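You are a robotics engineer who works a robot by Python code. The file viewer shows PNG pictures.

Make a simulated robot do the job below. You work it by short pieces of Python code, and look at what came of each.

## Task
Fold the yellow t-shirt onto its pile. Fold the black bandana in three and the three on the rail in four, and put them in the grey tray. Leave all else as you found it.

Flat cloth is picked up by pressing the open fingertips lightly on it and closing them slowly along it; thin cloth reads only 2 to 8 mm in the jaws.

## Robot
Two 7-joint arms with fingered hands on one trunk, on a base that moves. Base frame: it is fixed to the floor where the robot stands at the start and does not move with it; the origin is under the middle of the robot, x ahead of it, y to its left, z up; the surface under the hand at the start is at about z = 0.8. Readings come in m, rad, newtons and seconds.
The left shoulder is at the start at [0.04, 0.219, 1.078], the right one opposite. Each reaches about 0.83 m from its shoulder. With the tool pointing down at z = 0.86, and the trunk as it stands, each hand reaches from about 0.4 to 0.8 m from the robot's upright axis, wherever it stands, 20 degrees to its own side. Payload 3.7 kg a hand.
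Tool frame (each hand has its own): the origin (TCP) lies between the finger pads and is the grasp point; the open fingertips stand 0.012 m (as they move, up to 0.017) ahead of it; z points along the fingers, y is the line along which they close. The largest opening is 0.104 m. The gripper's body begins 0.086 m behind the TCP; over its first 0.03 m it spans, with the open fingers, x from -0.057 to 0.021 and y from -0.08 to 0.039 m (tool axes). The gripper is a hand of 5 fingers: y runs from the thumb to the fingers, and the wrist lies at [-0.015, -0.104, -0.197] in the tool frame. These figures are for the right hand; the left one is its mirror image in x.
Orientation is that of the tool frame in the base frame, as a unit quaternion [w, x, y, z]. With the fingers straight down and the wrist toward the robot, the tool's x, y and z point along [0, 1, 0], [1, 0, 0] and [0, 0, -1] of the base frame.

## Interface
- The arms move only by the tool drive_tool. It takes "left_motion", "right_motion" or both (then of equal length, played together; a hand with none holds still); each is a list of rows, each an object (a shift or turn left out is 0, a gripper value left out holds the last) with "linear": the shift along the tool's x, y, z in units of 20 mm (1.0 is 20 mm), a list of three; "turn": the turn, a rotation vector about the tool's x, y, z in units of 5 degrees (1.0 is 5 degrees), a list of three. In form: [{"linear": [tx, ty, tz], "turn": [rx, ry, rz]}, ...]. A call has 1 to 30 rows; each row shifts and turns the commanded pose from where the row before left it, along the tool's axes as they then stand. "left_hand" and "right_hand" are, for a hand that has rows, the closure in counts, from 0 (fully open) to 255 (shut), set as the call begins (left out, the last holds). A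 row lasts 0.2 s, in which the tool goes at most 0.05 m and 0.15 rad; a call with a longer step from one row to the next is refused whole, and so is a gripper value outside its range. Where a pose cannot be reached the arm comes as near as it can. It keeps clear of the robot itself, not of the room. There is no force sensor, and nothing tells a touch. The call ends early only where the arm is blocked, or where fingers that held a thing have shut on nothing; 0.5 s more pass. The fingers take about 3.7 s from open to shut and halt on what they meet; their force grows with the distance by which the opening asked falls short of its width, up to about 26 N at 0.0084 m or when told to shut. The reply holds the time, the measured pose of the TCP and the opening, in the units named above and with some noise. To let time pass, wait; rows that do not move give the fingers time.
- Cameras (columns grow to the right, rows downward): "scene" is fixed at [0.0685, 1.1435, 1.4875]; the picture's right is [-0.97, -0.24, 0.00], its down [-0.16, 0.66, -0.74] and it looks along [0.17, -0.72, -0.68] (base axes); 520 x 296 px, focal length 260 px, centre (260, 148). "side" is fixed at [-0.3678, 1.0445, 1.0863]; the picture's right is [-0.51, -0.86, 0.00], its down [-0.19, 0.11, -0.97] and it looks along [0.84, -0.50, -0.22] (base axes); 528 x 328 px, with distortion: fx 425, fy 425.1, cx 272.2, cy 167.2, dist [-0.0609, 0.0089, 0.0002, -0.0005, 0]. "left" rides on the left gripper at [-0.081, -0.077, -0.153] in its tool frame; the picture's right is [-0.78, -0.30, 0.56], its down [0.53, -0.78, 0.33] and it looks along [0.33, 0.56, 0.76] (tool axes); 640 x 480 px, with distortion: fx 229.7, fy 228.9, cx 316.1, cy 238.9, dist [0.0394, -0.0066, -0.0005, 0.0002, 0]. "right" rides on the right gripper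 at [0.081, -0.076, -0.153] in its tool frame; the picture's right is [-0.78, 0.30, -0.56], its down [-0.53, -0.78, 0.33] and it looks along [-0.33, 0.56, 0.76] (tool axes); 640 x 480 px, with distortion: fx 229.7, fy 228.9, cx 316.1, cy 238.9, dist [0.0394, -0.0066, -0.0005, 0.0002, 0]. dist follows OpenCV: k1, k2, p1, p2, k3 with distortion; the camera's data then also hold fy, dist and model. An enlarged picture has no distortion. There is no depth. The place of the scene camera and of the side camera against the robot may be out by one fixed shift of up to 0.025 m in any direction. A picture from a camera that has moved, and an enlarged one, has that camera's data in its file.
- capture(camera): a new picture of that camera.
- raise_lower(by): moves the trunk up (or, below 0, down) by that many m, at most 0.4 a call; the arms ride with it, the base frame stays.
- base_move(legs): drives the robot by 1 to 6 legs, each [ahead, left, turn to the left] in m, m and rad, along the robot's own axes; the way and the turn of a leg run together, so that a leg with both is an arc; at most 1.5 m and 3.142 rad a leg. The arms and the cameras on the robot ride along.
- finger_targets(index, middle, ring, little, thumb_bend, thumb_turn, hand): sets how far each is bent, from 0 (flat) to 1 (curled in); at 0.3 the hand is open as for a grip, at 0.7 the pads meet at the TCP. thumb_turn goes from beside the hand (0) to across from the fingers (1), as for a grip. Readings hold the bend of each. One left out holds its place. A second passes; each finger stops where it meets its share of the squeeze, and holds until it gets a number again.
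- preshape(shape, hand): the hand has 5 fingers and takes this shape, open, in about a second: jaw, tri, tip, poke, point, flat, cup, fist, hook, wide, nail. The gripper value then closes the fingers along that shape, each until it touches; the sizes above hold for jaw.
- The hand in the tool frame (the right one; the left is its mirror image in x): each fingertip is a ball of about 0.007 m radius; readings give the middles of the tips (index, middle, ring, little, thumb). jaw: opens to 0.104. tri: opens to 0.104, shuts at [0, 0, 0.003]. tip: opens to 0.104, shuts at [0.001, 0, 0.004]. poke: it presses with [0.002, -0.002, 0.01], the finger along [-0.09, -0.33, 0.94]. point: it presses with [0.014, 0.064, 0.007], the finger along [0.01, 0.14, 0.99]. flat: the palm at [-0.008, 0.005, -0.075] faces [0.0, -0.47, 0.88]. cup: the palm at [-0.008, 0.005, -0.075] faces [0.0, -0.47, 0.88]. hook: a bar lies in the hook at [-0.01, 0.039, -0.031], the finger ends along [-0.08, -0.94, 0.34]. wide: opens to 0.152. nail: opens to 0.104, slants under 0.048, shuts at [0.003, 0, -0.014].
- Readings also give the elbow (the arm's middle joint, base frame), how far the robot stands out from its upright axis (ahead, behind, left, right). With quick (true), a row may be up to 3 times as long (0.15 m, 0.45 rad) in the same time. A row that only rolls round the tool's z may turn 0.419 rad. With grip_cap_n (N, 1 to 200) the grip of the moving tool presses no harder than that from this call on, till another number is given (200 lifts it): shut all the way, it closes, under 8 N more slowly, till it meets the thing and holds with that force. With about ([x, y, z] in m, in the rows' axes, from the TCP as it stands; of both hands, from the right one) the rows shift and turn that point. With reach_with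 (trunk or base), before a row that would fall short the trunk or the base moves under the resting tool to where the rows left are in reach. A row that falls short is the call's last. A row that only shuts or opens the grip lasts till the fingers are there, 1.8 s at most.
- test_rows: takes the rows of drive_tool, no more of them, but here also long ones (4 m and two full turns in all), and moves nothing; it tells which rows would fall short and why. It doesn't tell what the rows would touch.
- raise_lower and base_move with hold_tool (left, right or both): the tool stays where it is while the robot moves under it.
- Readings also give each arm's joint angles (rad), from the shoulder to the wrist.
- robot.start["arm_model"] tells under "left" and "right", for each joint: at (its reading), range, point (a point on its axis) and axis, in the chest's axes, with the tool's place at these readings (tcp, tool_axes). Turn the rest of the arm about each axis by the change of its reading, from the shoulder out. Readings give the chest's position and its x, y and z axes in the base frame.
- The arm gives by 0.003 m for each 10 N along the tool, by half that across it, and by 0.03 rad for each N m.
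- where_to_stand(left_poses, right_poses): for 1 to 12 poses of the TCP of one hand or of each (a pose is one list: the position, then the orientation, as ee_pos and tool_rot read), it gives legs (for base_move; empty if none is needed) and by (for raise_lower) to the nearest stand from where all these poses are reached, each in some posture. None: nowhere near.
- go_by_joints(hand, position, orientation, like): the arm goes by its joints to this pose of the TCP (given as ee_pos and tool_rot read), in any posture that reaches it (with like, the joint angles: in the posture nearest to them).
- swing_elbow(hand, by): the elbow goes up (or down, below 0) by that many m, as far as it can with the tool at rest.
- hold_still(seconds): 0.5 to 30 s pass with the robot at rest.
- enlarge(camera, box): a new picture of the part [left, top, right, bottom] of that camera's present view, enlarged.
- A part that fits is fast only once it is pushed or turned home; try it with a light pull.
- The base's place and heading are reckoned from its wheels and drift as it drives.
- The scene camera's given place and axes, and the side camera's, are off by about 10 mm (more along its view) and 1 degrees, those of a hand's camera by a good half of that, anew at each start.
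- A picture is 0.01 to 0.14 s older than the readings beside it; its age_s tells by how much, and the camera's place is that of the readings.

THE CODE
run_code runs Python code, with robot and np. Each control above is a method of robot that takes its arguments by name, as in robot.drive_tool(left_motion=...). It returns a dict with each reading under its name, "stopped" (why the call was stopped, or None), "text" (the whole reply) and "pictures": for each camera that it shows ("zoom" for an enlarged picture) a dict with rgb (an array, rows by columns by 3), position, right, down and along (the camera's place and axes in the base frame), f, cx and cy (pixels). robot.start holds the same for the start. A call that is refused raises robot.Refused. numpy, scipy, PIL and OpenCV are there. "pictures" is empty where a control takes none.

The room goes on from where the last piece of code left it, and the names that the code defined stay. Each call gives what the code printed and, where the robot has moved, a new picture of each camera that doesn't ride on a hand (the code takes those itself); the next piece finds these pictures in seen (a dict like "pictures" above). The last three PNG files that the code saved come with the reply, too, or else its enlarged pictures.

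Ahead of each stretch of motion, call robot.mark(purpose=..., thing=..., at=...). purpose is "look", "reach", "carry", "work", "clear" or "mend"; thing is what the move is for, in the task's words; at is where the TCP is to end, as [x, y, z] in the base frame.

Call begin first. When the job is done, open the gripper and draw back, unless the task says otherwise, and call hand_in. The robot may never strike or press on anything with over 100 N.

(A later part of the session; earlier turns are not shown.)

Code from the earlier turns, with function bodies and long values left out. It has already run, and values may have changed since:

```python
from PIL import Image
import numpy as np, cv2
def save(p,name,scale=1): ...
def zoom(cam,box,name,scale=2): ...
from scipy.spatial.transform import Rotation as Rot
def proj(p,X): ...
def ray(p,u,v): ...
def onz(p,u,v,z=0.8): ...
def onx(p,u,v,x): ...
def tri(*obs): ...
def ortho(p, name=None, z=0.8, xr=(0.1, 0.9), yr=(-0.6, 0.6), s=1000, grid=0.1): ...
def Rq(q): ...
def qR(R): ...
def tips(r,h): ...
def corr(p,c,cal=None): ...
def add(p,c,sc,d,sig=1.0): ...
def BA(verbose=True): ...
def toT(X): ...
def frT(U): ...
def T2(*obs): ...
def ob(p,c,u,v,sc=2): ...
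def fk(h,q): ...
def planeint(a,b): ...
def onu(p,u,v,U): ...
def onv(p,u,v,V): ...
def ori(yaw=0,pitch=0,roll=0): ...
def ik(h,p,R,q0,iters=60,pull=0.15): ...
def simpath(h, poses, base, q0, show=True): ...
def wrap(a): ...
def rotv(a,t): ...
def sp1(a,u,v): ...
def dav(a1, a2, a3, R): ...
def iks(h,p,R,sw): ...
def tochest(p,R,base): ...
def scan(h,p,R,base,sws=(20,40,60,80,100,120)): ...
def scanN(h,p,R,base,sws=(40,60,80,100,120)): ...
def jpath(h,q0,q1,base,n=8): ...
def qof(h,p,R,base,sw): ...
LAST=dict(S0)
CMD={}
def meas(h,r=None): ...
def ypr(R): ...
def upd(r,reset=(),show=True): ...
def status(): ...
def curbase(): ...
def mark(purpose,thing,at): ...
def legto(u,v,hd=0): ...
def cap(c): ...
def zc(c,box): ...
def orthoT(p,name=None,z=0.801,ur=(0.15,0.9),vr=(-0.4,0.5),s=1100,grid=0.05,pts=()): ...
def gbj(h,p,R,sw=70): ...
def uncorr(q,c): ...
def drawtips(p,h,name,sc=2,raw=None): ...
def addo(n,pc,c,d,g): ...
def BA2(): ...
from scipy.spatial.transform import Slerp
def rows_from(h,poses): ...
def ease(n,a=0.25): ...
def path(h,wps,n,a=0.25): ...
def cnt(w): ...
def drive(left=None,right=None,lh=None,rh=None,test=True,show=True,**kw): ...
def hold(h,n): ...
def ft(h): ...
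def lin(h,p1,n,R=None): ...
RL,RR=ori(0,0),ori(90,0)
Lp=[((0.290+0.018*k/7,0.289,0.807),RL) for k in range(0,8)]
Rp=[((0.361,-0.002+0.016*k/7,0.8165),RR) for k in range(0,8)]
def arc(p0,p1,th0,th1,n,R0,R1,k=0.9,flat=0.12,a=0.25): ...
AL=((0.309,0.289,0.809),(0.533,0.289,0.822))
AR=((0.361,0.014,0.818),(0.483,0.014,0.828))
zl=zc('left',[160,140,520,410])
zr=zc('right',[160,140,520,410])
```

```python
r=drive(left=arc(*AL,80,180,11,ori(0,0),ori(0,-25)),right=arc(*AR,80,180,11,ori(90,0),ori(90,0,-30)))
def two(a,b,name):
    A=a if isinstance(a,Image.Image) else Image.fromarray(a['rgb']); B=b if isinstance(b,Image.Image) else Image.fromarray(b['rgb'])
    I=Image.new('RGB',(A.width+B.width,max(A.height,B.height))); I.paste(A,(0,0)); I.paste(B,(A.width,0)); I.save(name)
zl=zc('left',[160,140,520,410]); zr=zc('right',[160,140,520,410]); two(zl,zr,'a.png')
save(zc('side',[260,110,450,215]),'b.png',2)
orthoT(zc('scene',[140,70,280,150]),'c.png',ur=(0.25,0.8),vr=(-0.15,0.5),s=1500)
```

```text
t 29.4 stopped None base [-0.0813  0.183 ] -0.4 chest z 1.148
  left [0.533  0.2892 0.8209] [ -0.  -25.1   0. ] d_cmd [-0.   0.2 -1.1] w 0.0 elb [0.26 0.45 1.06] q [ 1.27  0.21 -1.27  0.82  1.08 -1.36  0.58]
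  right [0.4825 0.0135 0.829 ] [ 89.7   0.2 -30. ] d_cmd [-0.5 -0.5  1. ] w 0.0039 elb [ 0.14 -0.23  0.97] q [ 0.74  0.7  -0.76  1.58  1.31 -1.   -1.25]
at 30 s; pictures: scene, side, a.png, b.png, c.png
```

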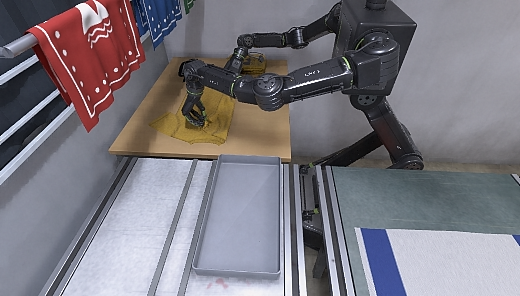

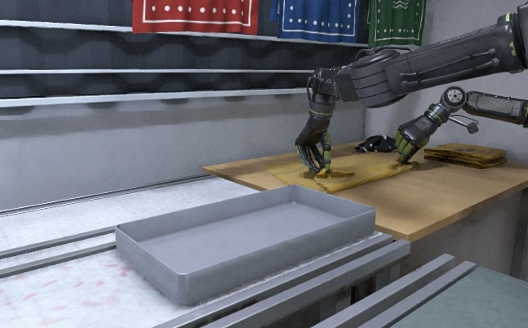

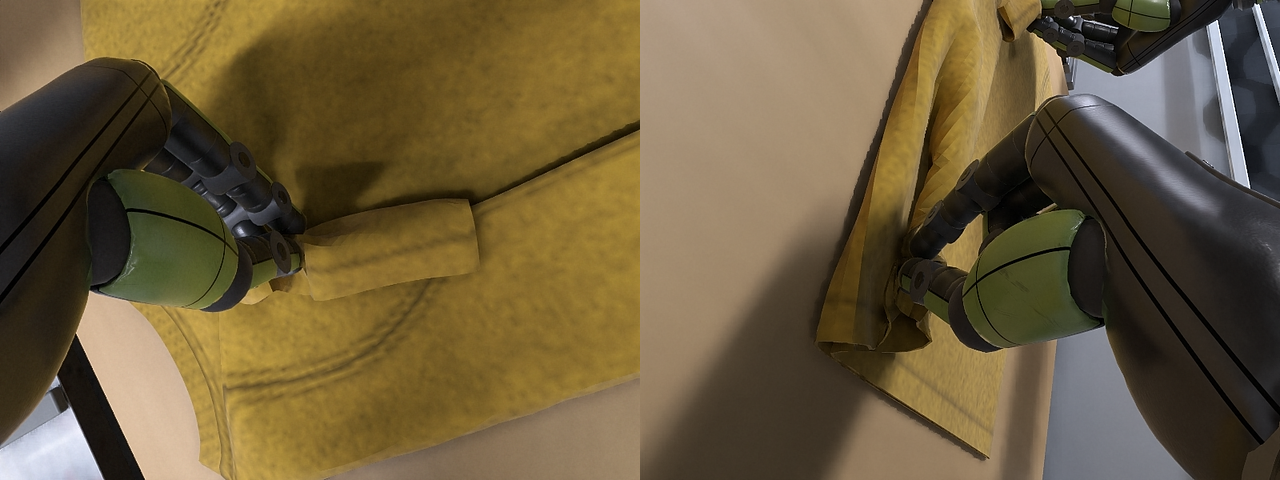

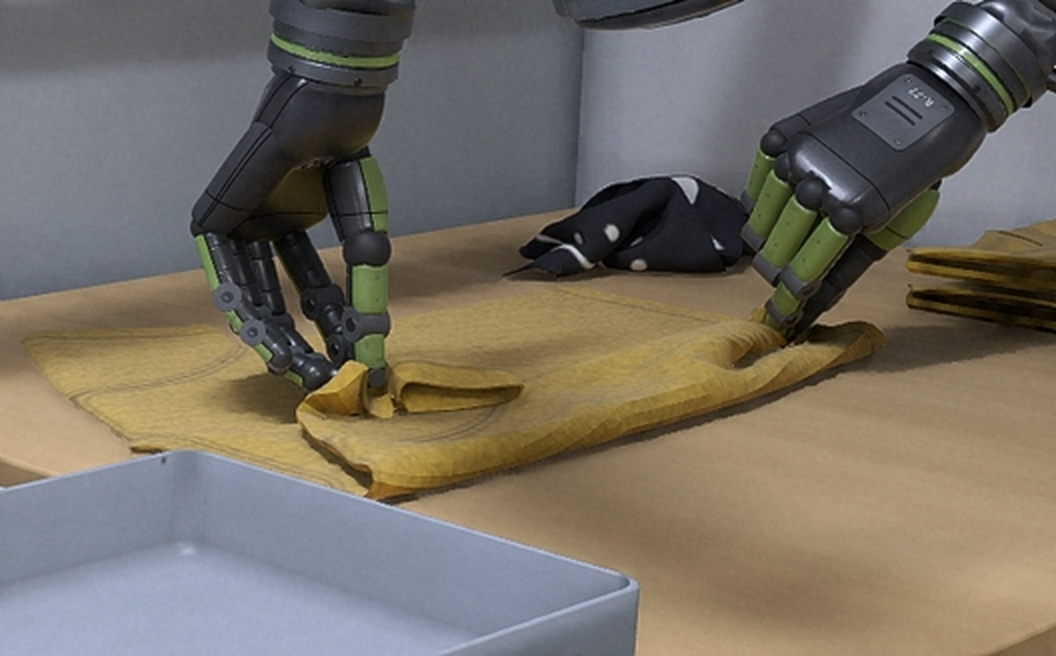

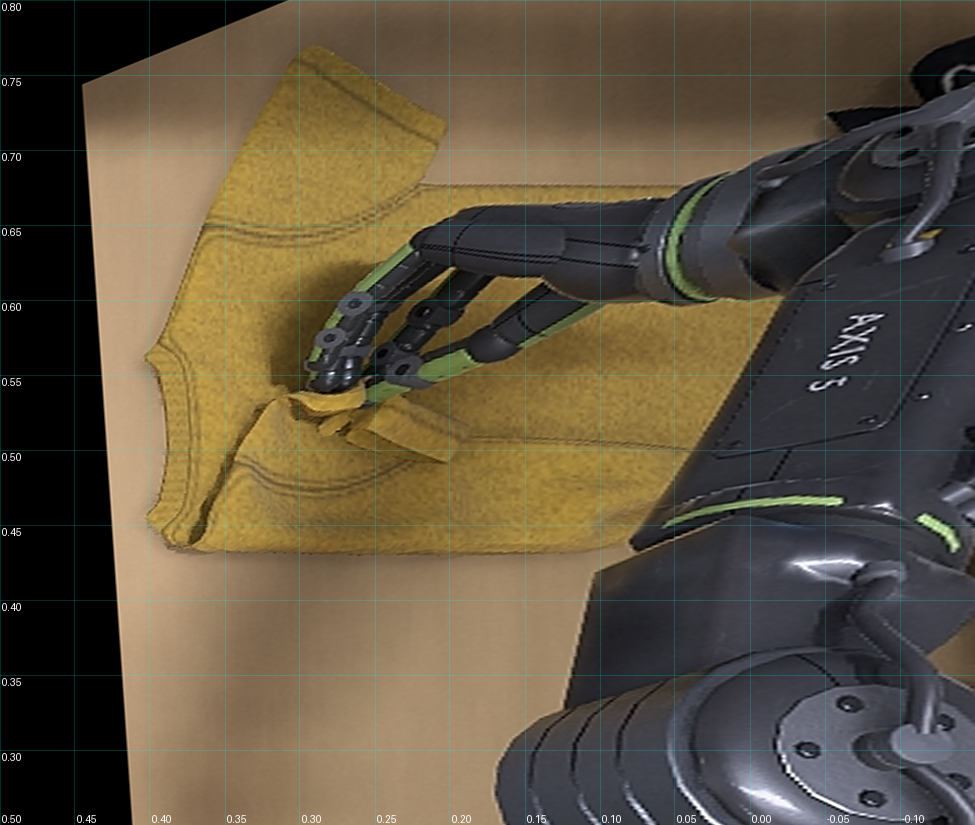

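```python
r5=cap('right'); l4=cap('left')
two(orthoT(r5,z=0.809,ur=(0.35,0.65),vr=(-0.1,0.3),s=1500),orthoT(l4,z=0.803,ur=(0.35,0.65),vr=(0.05,0.45),s=1500),'a.png')
scanN('right',(0.495,0.012,0.83),ori(90,0,30),curbase())
```

```text
right [0.495 0.012 0.83 ] D 0.666
at 30 s; pictures: a.png
```

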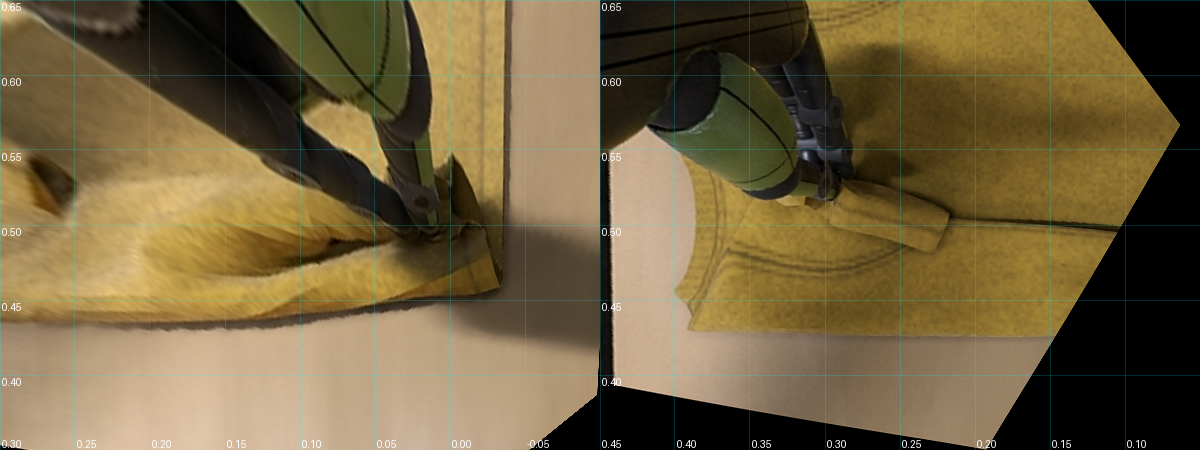

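```python
mark('work','yellow t-shirt near side',(0.478,0.012,0.835))
r=drive(right=path('right',[((0.478,0.010,0.836),ori(90,0,12))],8))
r5=cap('right')
two(orthoT(r5,z=0.809,ur=(0.35,0.65),vr=(-0.1,0.3),s=1500),zc('right',[160,140,520,410]),'a.png')
save(zc('side',[330,120,440,200]),'b.png',2)
```

```text
t 31.4 stopped None base [-0.0813  0.183 ] -0.4 chest z 1.1482
  left [0.5334 0.2897 0.8208] [ -0.  -25.1   0. ] d_cmd [ 0.4  0.7 -1.2] w 0.0 elb [0.26 0.45 1.06] q [ 1.27  0.21 -1.27  0.82  1.08 -1.36  0.58]
  right [0.4785 0.0103 0.8369] [89.7  0.1 12.1] d_cmd [0.5 0.3 0.9] w 0.0037 elb [ 0.24 -0.14  1.03] q [ 1.14  0.36 -0.84  0.72  1.57 -1.63 -1.26]
at 31 s; pictures: scene, side, a.png, b.png
```

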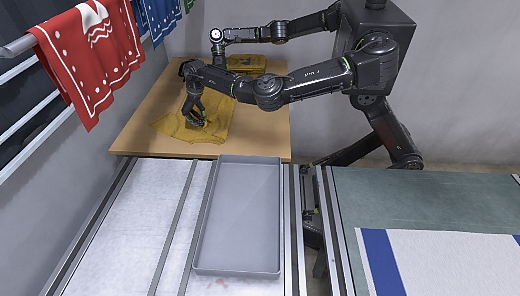

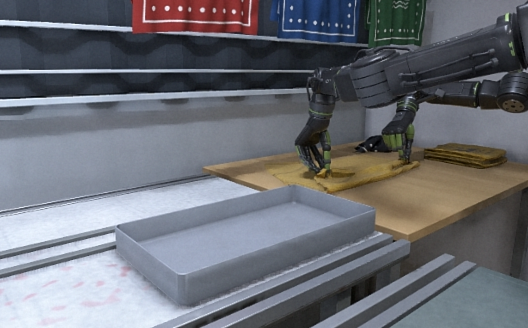

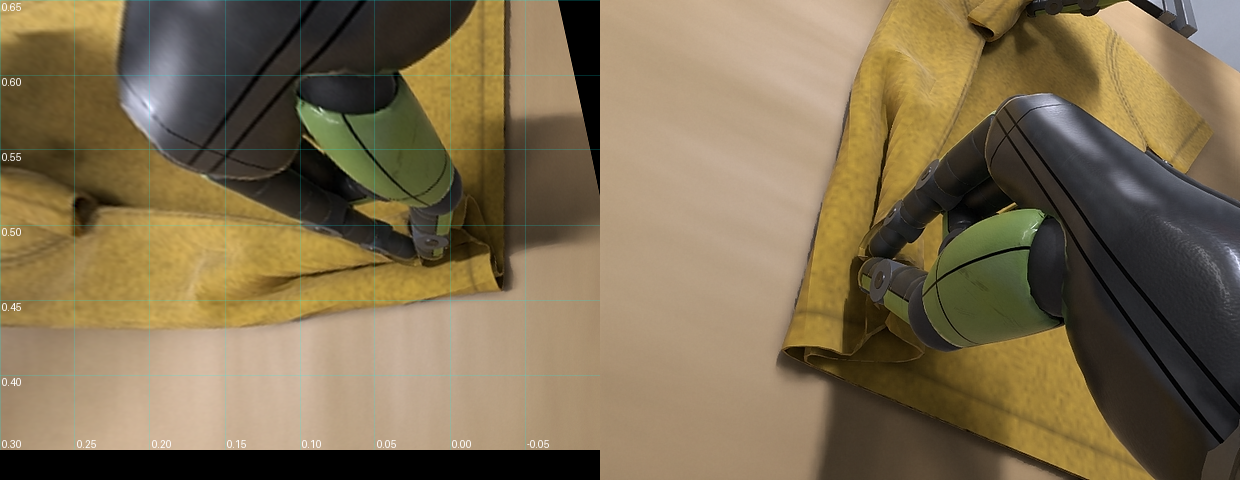

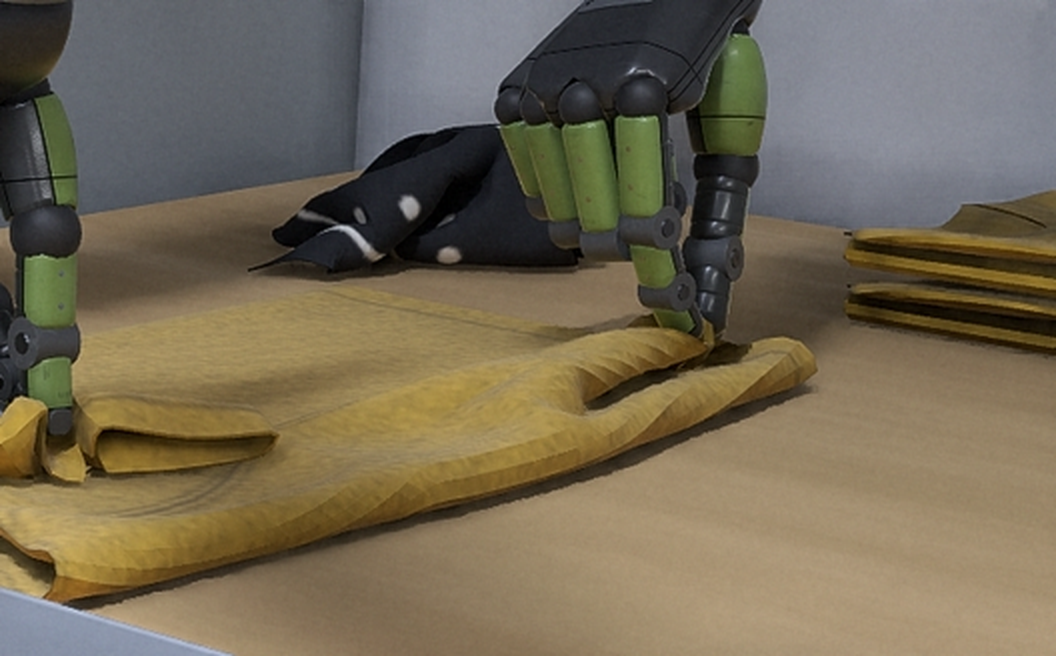

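```python
mark('mend','yellow t-shirt near hem corner',(0.455,0.012,0.845))
r=drive(right=path('right',[((0.44,0.010,0.868),ori(90,0,12)),((0.385,0.010,0.862),ori(90,0,12))],8),show=False)
r=drive(right=path('right',[((0.42,0.010,0.868),ori(90,0,20)),((0.456,0.010,0.848),ori(90,0,20))],7))
r5=cap('right')
two(orthoT(r5,z=0.809,ur=(0.35,0.65),vr=(-0.1,0.3),s=1500),zc('right',[160,140,520,410]),'a.png')
save(zc('side',[330,120,440,200]),'b.png',2)
```

```text
t 35.3 stopped None base [-0.0813  0.183 ] -0.4 chest z 1.1473
  left [0.5332 0.2897 0.8213] [ -0.  -25.1   0. ] d_cmd [ 0.2  0.7 -0.7] w 0.0 elb [0.26 0.45 1.06] q [ 1.27  0.21 -1.27  0.82  1.08 -1.36  0.58]
  right [0.4569 0.0092 0.8484] [89.6  0.3 20. ] d_cmd [ 0.9 -0.8  0.4] w 0.0037 elb [ 0.24 -0.14  1.04] q [ 1.16  0.36 -0.87  0.69  1.62 -1.73 -1.19]
at 35 s; pictures: scene, side, a.png, b.png
```

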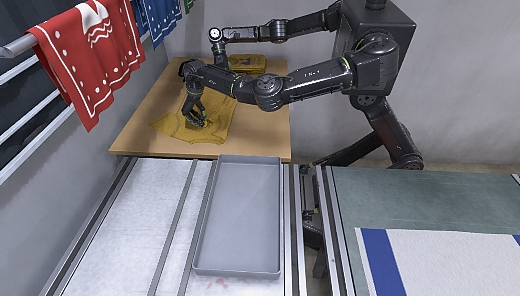

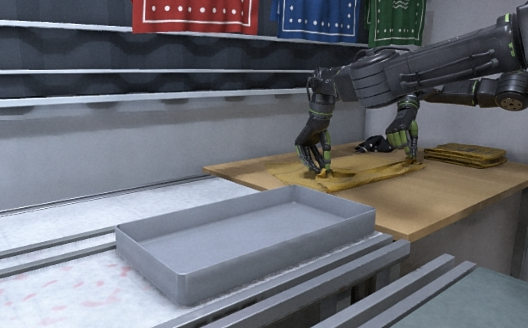

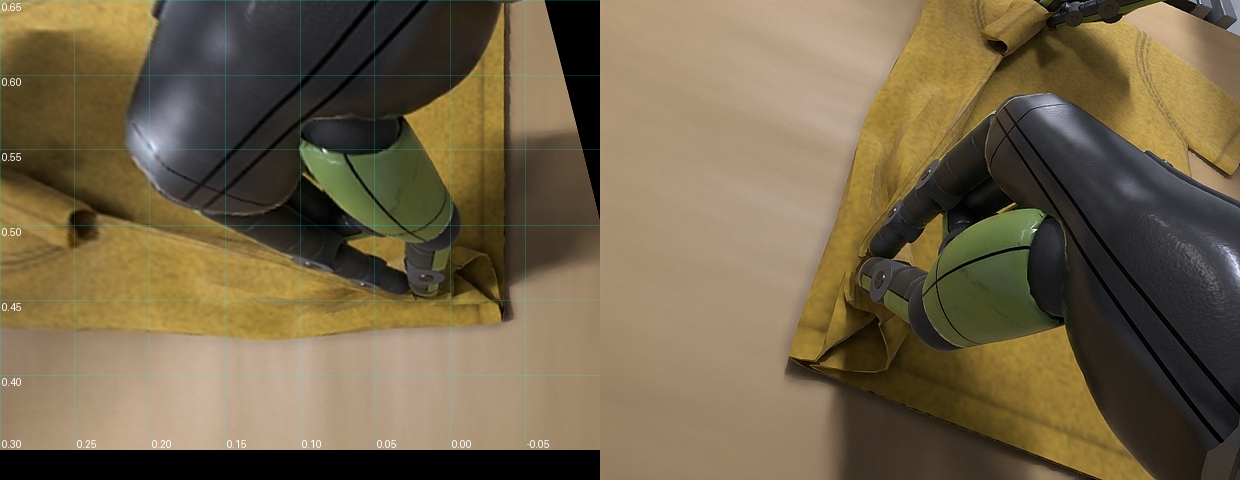

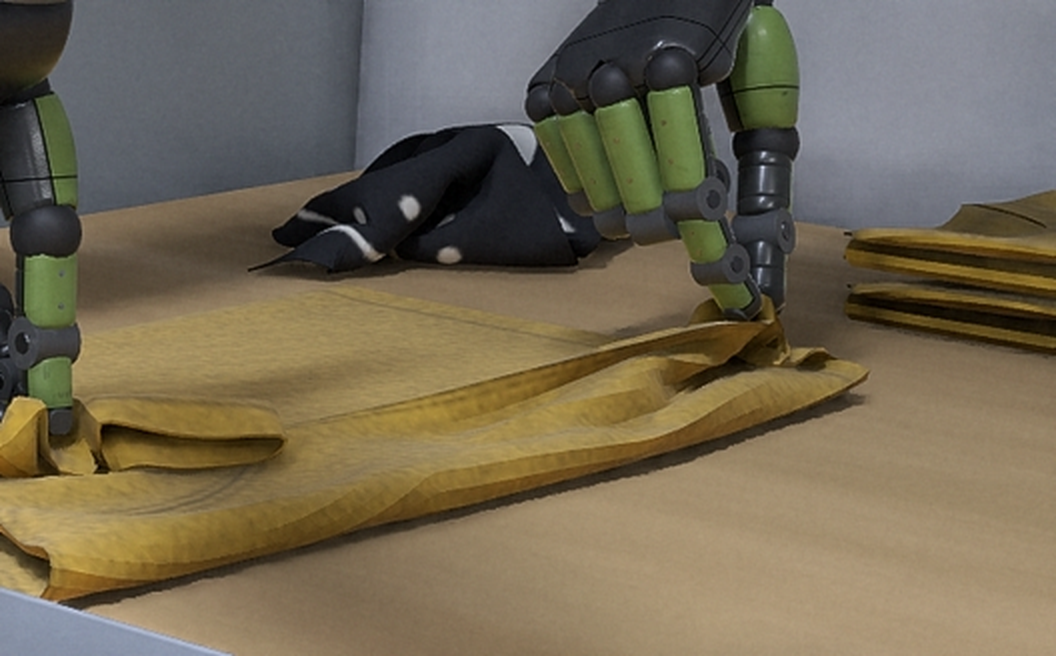

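```python
mark('clear','yellow t-shirt near side',(0.56,0.29,0.90))
Lp=lin('left',(0.545,0.289,0.824),4); Rp=lin('right',(0.470,0.010,0.842),4,ori(90,0,15))
sv=dict(CMD); CMD['left']=Lp[-1]; CMD['right']=Rp[-1]
Lp+=path('left',[((0.565,0.289,0.85),ori(0,-15)),((0.58,0.29,0.90),ori(0,0))],8); Rp+=path('right',[((0.50,0.005,0.85),ori(90,0,5)),((0.53,-0.01,0.90),ori(60,0,0))],8)
CMD.update(sv)
r=drive(left=Lp,right=Rp,lh=cnt(0.04),rh=cnt(0.04))
r5=cap('right'); l4=cap('left')
two(zc('left',[160,140,640,480]),zc('right',[0,140,480,480]),'a.png')
save(zc('side',[260,110,450,215]),'b.png',2)
orthoT(zc('scene',[140,70,280,150]),'c.png',ur=(0.25,0.8),vr=(-0.15,0.5),s=1500)
```

```text
t 38.7 stopped None base [-0.0813  0.183 ] -0.4 chest z 1.1465
  left [0.5803 0.29   0.8991] [-0.3 -0.2  0.4] d_cmd [ 0.3  0.  -0.9] w 0.0398 elb [0.25 0.5  1.08] q [ 1.34  0.38 -1.32  1.22  0.83 -1.2   0.86]
  right [ 0.5297 -0.0106  0.9002] [60.1  0.1  0.2] d_cmd [-0.3 -0.6  0.2] w 0.0413 elb [ 0.21 -0.2   1.04] q [ 1.12  0.57 -0.84  1.15  1.42 -1.3  -0.68]
at 39 s; pictures: scene, side, a.png, b.png, c.png
```

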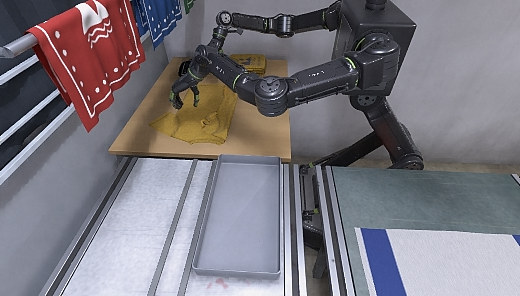

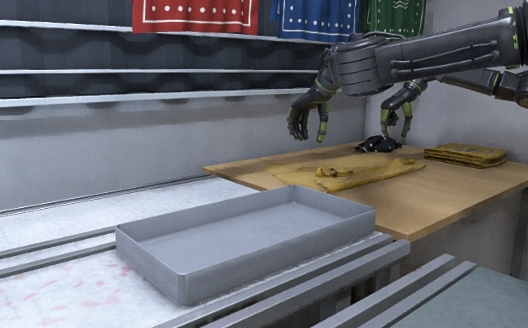

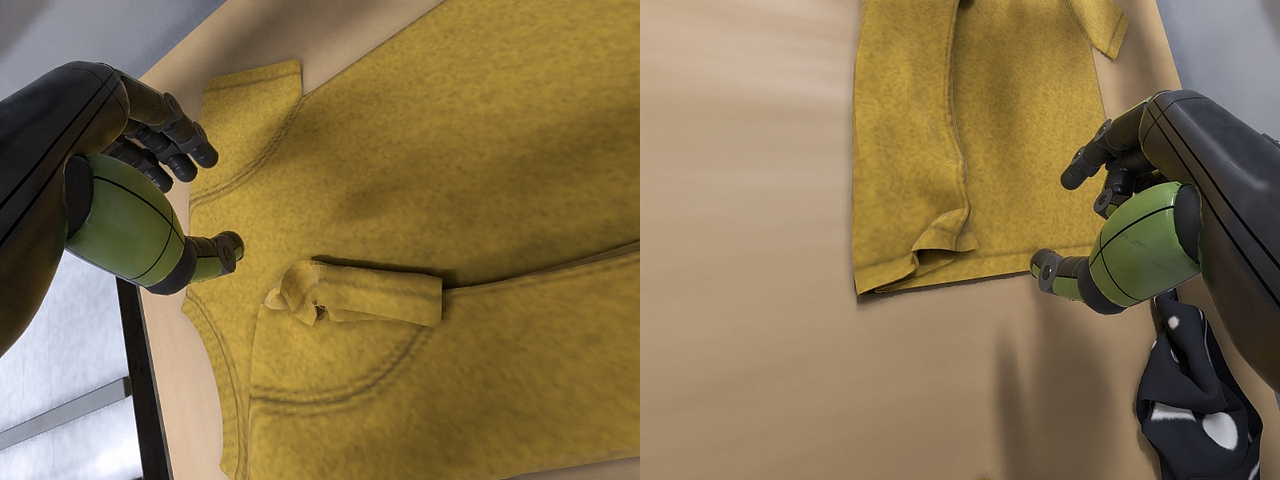

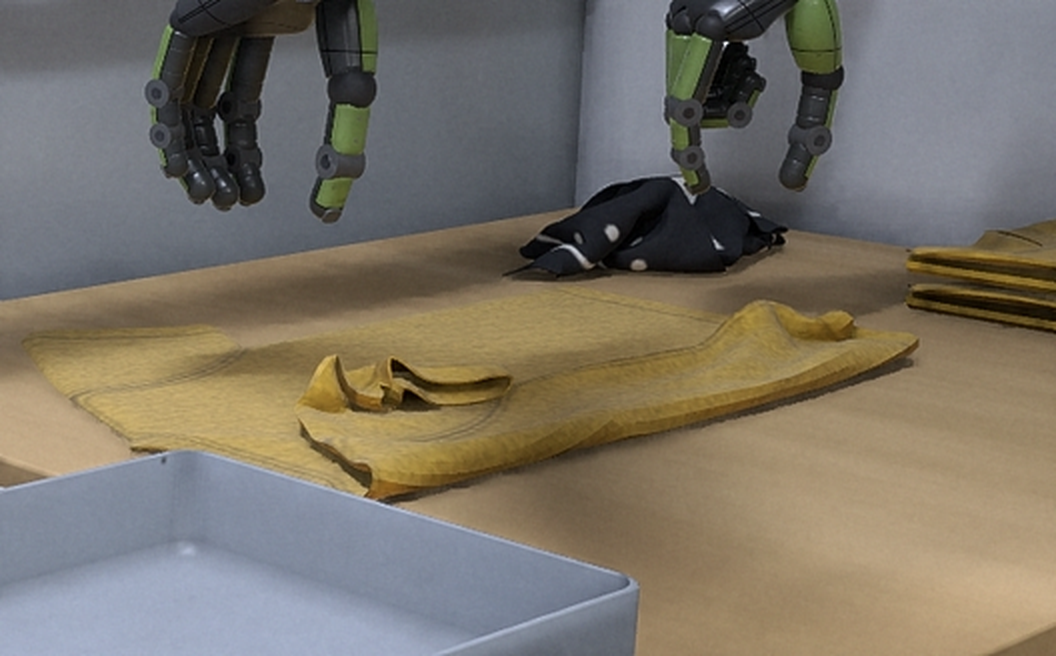

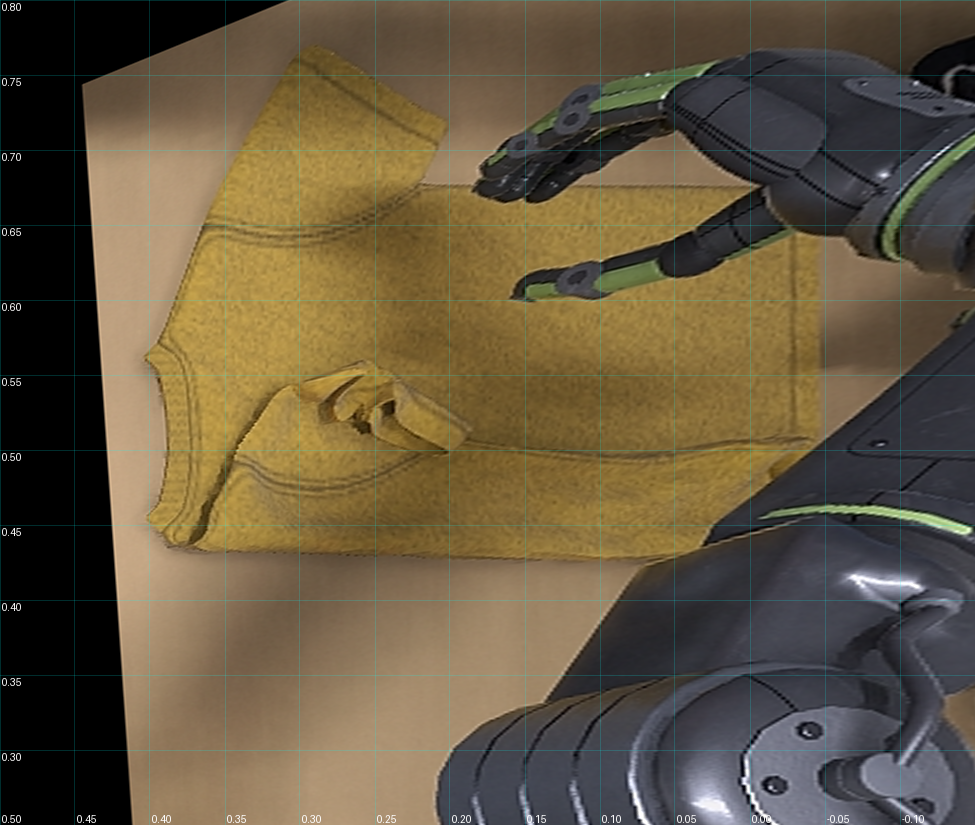

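```python
two(orthoT(l4,z=0.812,ur=(0.38,0.66),vr=(0.12,0.42),s=2000),orthoT(r5,z=0.815,ur=(0.38,0.66),vr=(-0.1,0.2),s=2000),'a.png')
```

```text
at 39 s; pictures: a.png
```

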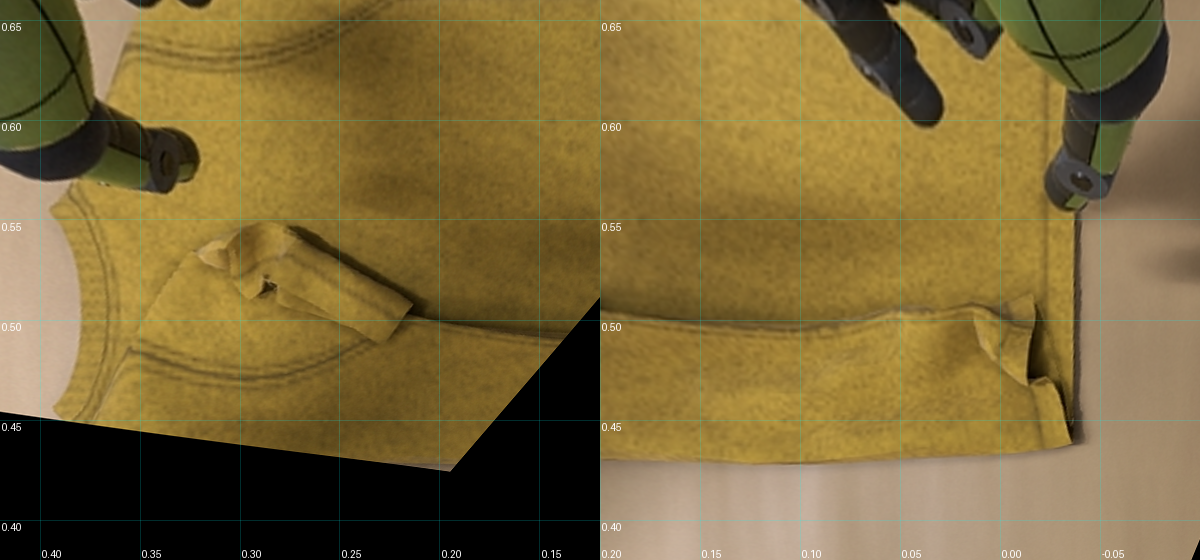

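```python
def chain(h,*segs):
    """segs: (waypoints,n) or (waypoints,n,a); returns the joined rows"""
    sv=CMD[h]; out=[]
    for s in segs:
        o=path(h,*s); out+=o; CMD[h]=o[-1]
    CMD[h]=sv; return out
def attip(p,R,t): return (np.asarray(p,float)-R@np.asarray(t,float),R)
mark('work','yellow t-shirt cuff and hem corner',(0.58,0.26,0.822))
Rl=ori(-15,-15); tl=(0.002,0.027,0.004); zl_=0.807-0.004+0.007
Rr=ori(90,-15); tr=(0,0.027,0.004); zr_=0.8165-0.004+0.007
Lp=chain('left',([attip((0.50,0.285,0.86),Rl,tl),attip((0.492,0.286,zl_),Rl,tl)],8),([attip((0.545,0.272,zl_),Rl,tl),attip((0.595,0.258,zl_-0.001),Rl,tl),attip((0.625,0.258,0.86),Rl,tl)],12))
Rp=chain('right',([attip((0.492,0.075,0.865),Rr,tr),attip((0.49,0.075,zr_),Rr,tr)],8),([attip((0.492,0.0,zr_),Rr,tr),attip((0.494,-0.04,zr_-0.001),Rr,tr),attip((0.51,-0.045,0.87),Rr,tr)],12))
r=drive(left=Lp,right=Rp)
r5=cap('right'); l4=cap('left')
two(orthoT(l4,z=0.808,ur=(0.38,0.66),vr=(0.12,0.42),s=2000),orthoT(r5,z=0.815,ur=(0.38,0.66),vr=(-0.1,0.2),s=2000),'a.png')
save(zc('side',[260,110,450,215]),'b.png',2)
orthoT(zc('scene',[140,70,280,150]),'c.png',ur=(0.25,0.8),vr=(-0.15,0.5),s=1500)
```

```text
t 43.2 stopped None base [-0.0813  0.183 ] -0.4 chest z 1.1485
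  left [0.6023 0.2616 0.87  ] [-15.  -15.1   0.3] d_cmd [ 2.  -1.  -0.9] w 0.0396 elb [0.27 0.38 1.11] q [ 1.41 -0.02 -1.23  0.37  1.15 -1.16  0.11]
  right [ 0.5095 -0.0714  0.8809] [ 89.5 -14.6  -0.2] d_cmd [-0.5 -1.3  0. ] w 0.0408 elb [ 0.23 -0.18  1.07] q [ 1.25  0.51 -0.97  0.89  1.44 -1.6  -1.27]
at 43 s; pictures: scene, side, a.png, b.png, c.png
```

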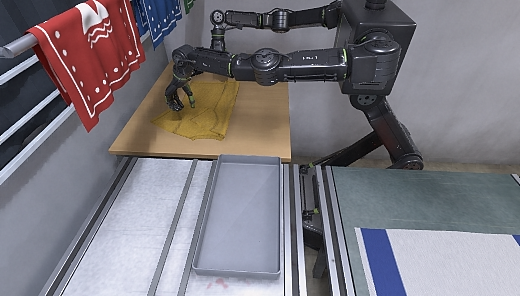

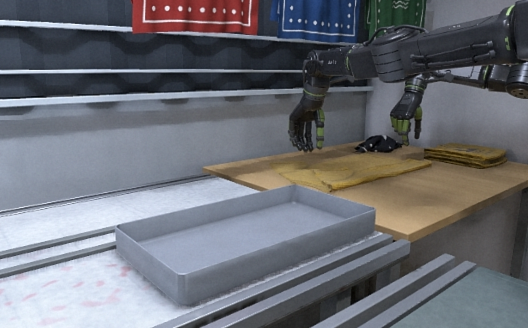

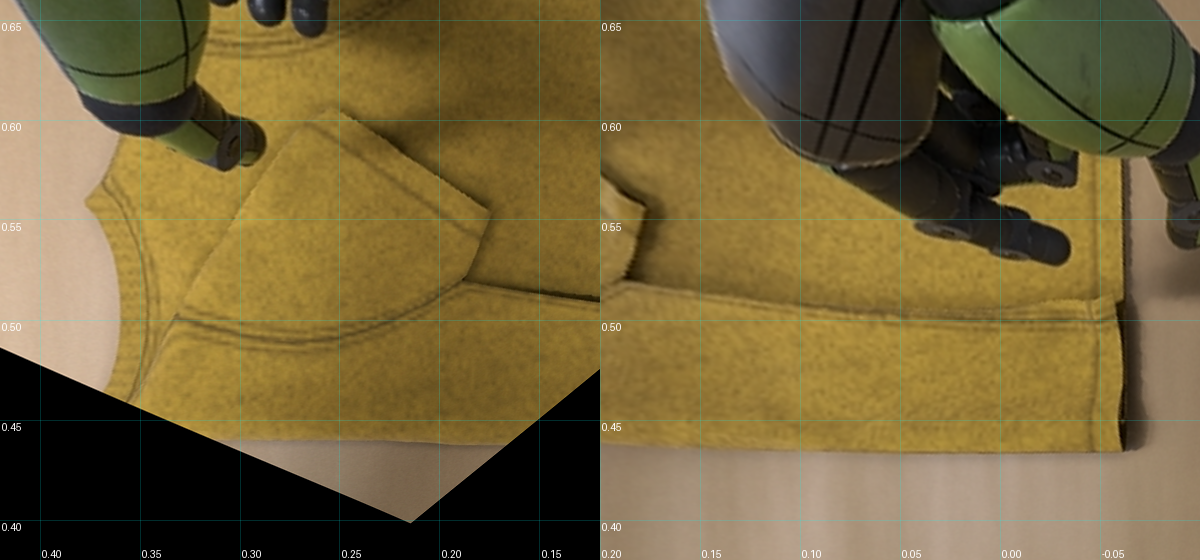

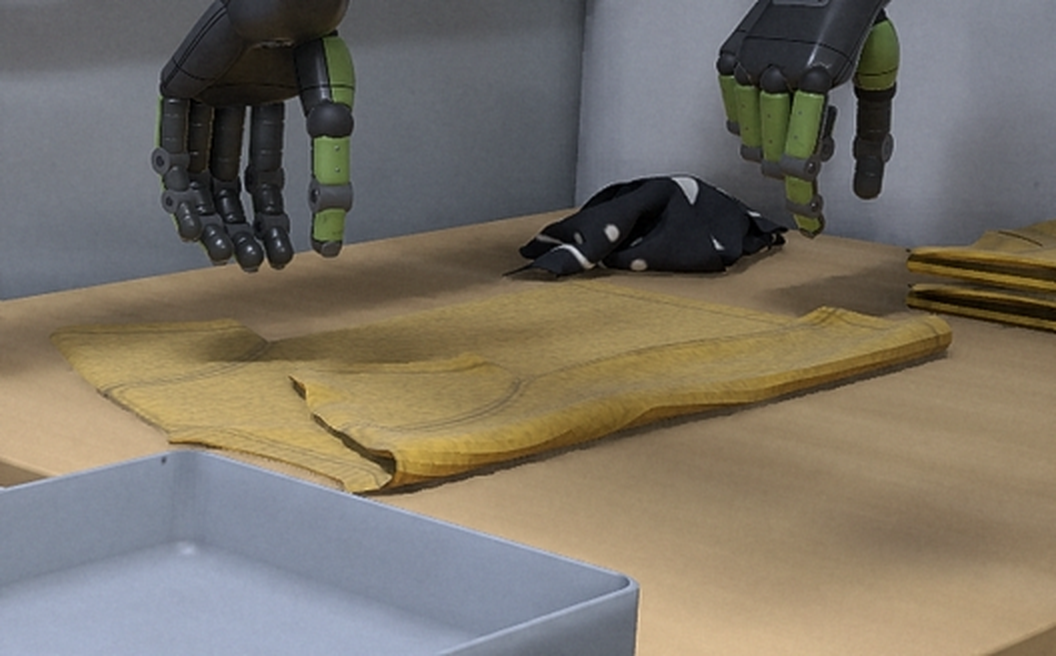

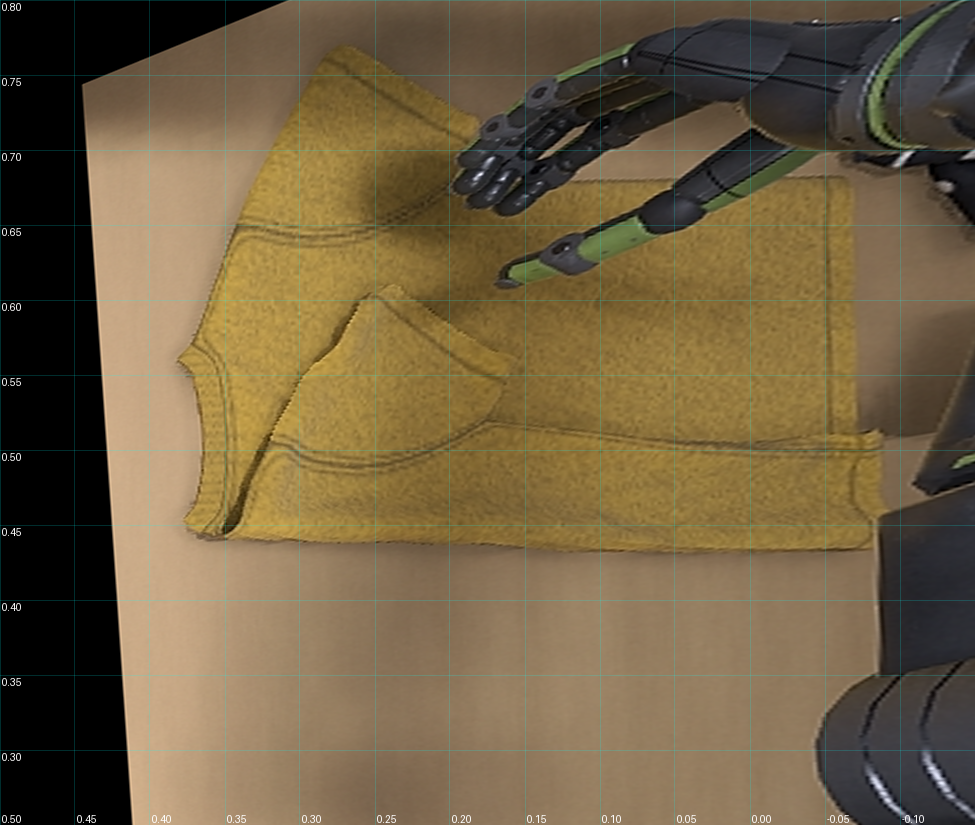

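```python
mark('reach','yellow t-shirt far side',(0.733,0.272,0.85))
upd(robot.preshape(shape='jaw',hand='right'),show=False)
r=drive(left=path('left',[((0.620,0.272,0.85),ori(0,0))],10),right=path('right',[((0.547,-0.04,0.86),ori(0,0))],14),lh=cnt(0.03),rh=cnt(0.03))
upd(robot.base_move(legs=[legto(0.03,0.183,-0.4)]),('left','right')); print(LAST['stands out'])
r5=cap('right'); l4=cap('left')
two(orthoT(l4,z=0.803,ur=(0.55,0.83),vr=(0.1,0.4),s=2000,pts=ft('left')),orthoT(r5,z=0.808,ur=(0.55,0.83),vr=(-0.15,0.15),s=2000,pts=ft('right')),'a.png')
```

```text
t 47.6 stopped None base [-0.0813  0.183 ] -0.4 chest z 1.1465
  left [0.6208 0.2721 0.8495] [-0.1 -0.2  0.3] d_cmd [ 0.8  0.1 -0.5] w 0.0301 elb [0.27 0.44 1.07] q [ 1.32  0.2  -1.38  0.84  0.86 -1.01  0.77]
  right [ 0.547  -0.0411  0.86  ] [-0.3  0.1  0.2] d_cmd [-0.  -1.1 -0. ] w 0.0295 elb [ 0.19 -0.21  1.01] q [ 1.    0.61 -0.92  1.43  0.69 -1.24  0.65]
t 49.5 stopped None base [0.0314 0.1831] -0.2 chest z 1.1465
  left [0.7328 0.2701 0.8494] [-0.3 -0.2  0.3] d_cmd [0. 0. 0.] w 0.0301 elb [0.38 0.44 1.07] q [ 1.32  0.2  -1.38  0.85  0.86 -1.01  0.77]
  right [ 0.6582 -0.0423  0.8601] [-0.3  0.1  0.2] d_cmd [0. 0. 0.] w 0.0297 elb [ 0.3  -0.21  1.01] q [ 1.    0.61 -0.92  1.44  0.69 -1.24  0.65]
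[0.76, 0.35, 0.33, 0.47]
at 49 s; pictures: scene, side, a.png
```

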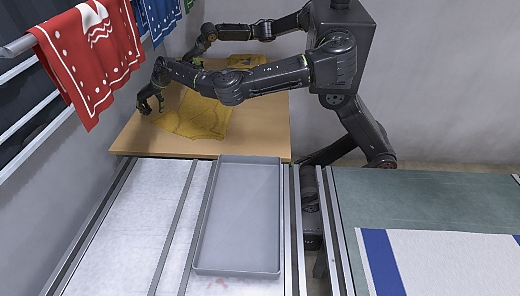

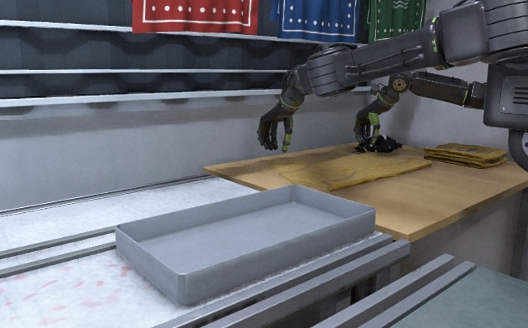

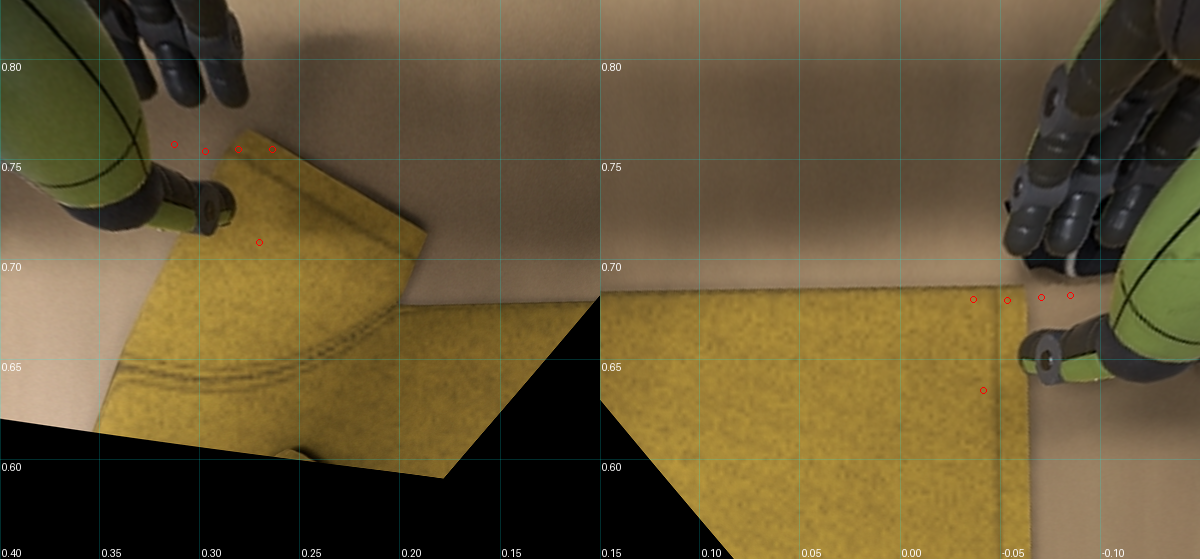

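```python
r=drive(left=path('left',[((0.728,0.267,0.82),ori(0,0)),((0.728,0.267,0.809),None)],6),right=path('right',[((0.657,-0.036,0.826),ori(0,0)),((0.657,-0.036,0.815),None)],6))
print(LAST['left_fingertips'],LAST['right_fingertips'])
def hc(name='a.png',box=[220,200,420,350]): 
    a,b=zc('left',box),zc('right',[640-box[2]-8,box[1],640-box[0]-8,box[3]]); two(a,b,name); return a,b
hc()
```

```text
t 51.1 stopped None base [0.0314 0.1831] -0.2 chest z 1.1465
  left [0.7274 0.2668 0.8097] [ 0.1  0.2 -0. ] d_cmd [-0.6 -0.2  0.7] w 0.0301 elb [0.37 0.44 1.05] q [ 1.25  0.18 -1.39  0.8   0.81 -0.94  0.8 ]
  right [ 0.6571 -0.0357  0.8193] [ 0.   0.2 -0. ] d_cmd [0.1 0.3 4.3] w 0.0309 elb [ 0.3  -0.2   0.99] q [ 0.94  0.58 -0.94  1.38  0.63 -1.15  0.66]
[[-0.006, 0.0222, 0.0035], [0.0107, 0.0222, 0.003], [0.0275, 0.0216, -0.0002], [0.043, 0.0246, -0.0125], [0.0002, -0.0238, 0.003]] [[0.0059, 0.022, 0.0043], [-0.0111, 0.0217, 0.0045], [-0.0286, 0.023, 0.0006], [-0.0426, 0.0244, -0.0111], [-0.0012, -0.0226, 0.0034]]
at 51 s; pictures: scene, side, a.png
```

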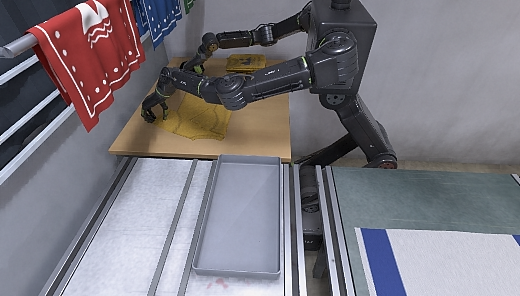

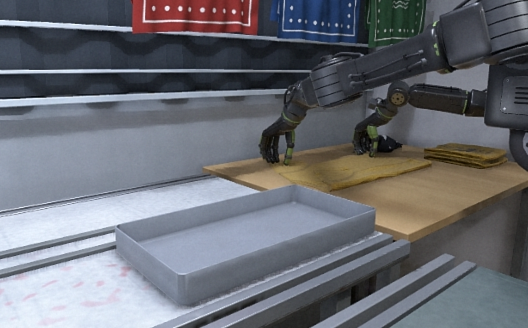

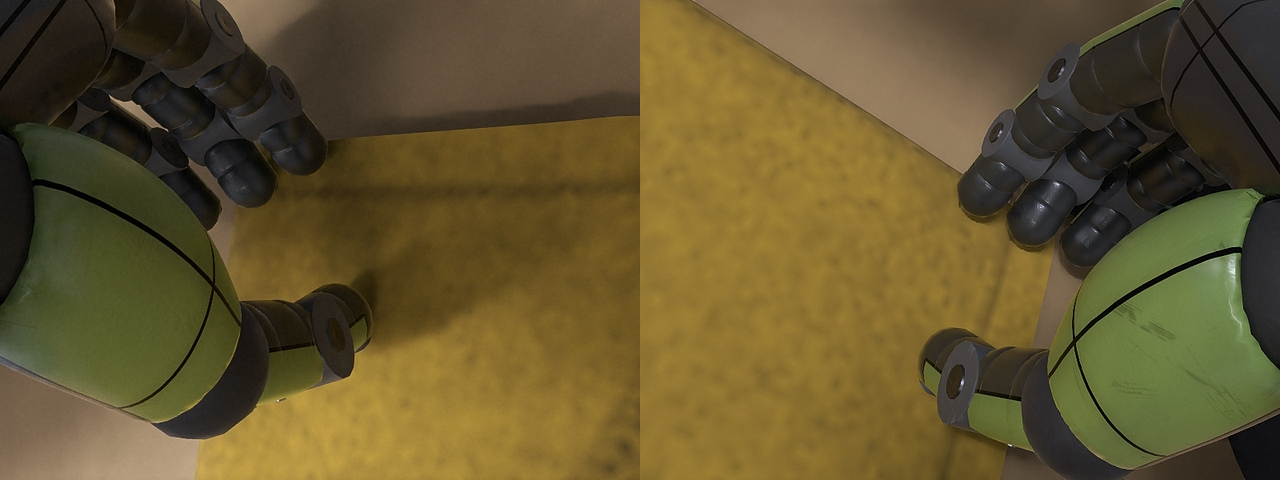

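```python
mark('work','yellow t-shirt far side',(0.526,0.267,0.828))
R00=ori(0,0)
Lp=[((0.728-0.014*k/6,0.267,0.8075),R00) for k in range(0,7)]
Rp=[((0.657-0.014*k/6,-0.036,0.817),R00) for k in range(0,7)]
r=drive(left=Lp+[Lp[-1]],right=Rp+[Rp[-1]],lh=255,rh=255)
hc('a.png')
AL=((0.714,0.267,0.8095),(0.526,0.267,0.828)); AR=((0.643,-0.036,0.819),(0.588,-0.036,0.834))
r=drive(left=arc(*AL,0,180,16,R00,ori(0,25),k=0.85),right=arc(*AR,0,180,16,R00,ori(0,30),k=1.1))
print(LAST['stands out'])
r5=cap('right'); l4=cap('left')
two(orthoT(l4,z=0.808,ur=(0.4,0.7),vr=(0.05,0.4),s=1800,pts=ft('left')),orthoT(r5,z=0.812,ur=(0.4,0.7),vr=(-0.12,0.23),s=1800,pts=ft('right')),'b.png')
save(zc('side',[260,110,450,215]),'c.png',2)
```

```text
t 53.4 stopped None base [0.0315 0.1831] -0.2 chest z 1.1465
  left [0.7137 0.268  0.8078] [ 0.1 -0.1 -0.1] d_cmd [-0.3  1.   0.3] w 0.0 elb [0.37 0.45 1.05] q [ 1.24  0.23 -1.4   0.92  0.78 -0.98  0.86]
  right [ 0.6442 -0.0346  0.8203] [ 0.   0.2 -0. ] d_cmd [1.2 1.4 3.3] w 0.0 elb [ 0.29 -0.21  0.99] q [ 0.91  0.61 -0.94  1.45  0.62 -1.18  0.69]
t 57.9 stopped None base [0.0314 0.1831] -0.2 chest z 1.1455
  left [0.5258 0.2667 0.8276] [-0.  25.1 -0. ] d_cmd [-0.2 -0.3 -0.4] w 0.0 elb [0.3  0.57 1.  ] q [ 1.02  0.63 -1.61  2.06 -0.1  -1.44  1.62]
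  right [ 0.5879 -0.036   0.834 ] [-0.3 30.   0.3] d_cmd [-0.1  0.  -0. ] w 0.0 elb [ 0.19 -0.26  0.95] q [ 0.5   0.82 -0.87  1.94 -0.13 -0.94  1.19]
[0.58, 0.35, 0.45, 0.52]
at 58 s; pictures: scene, side, a.png, b.png, c.png
```

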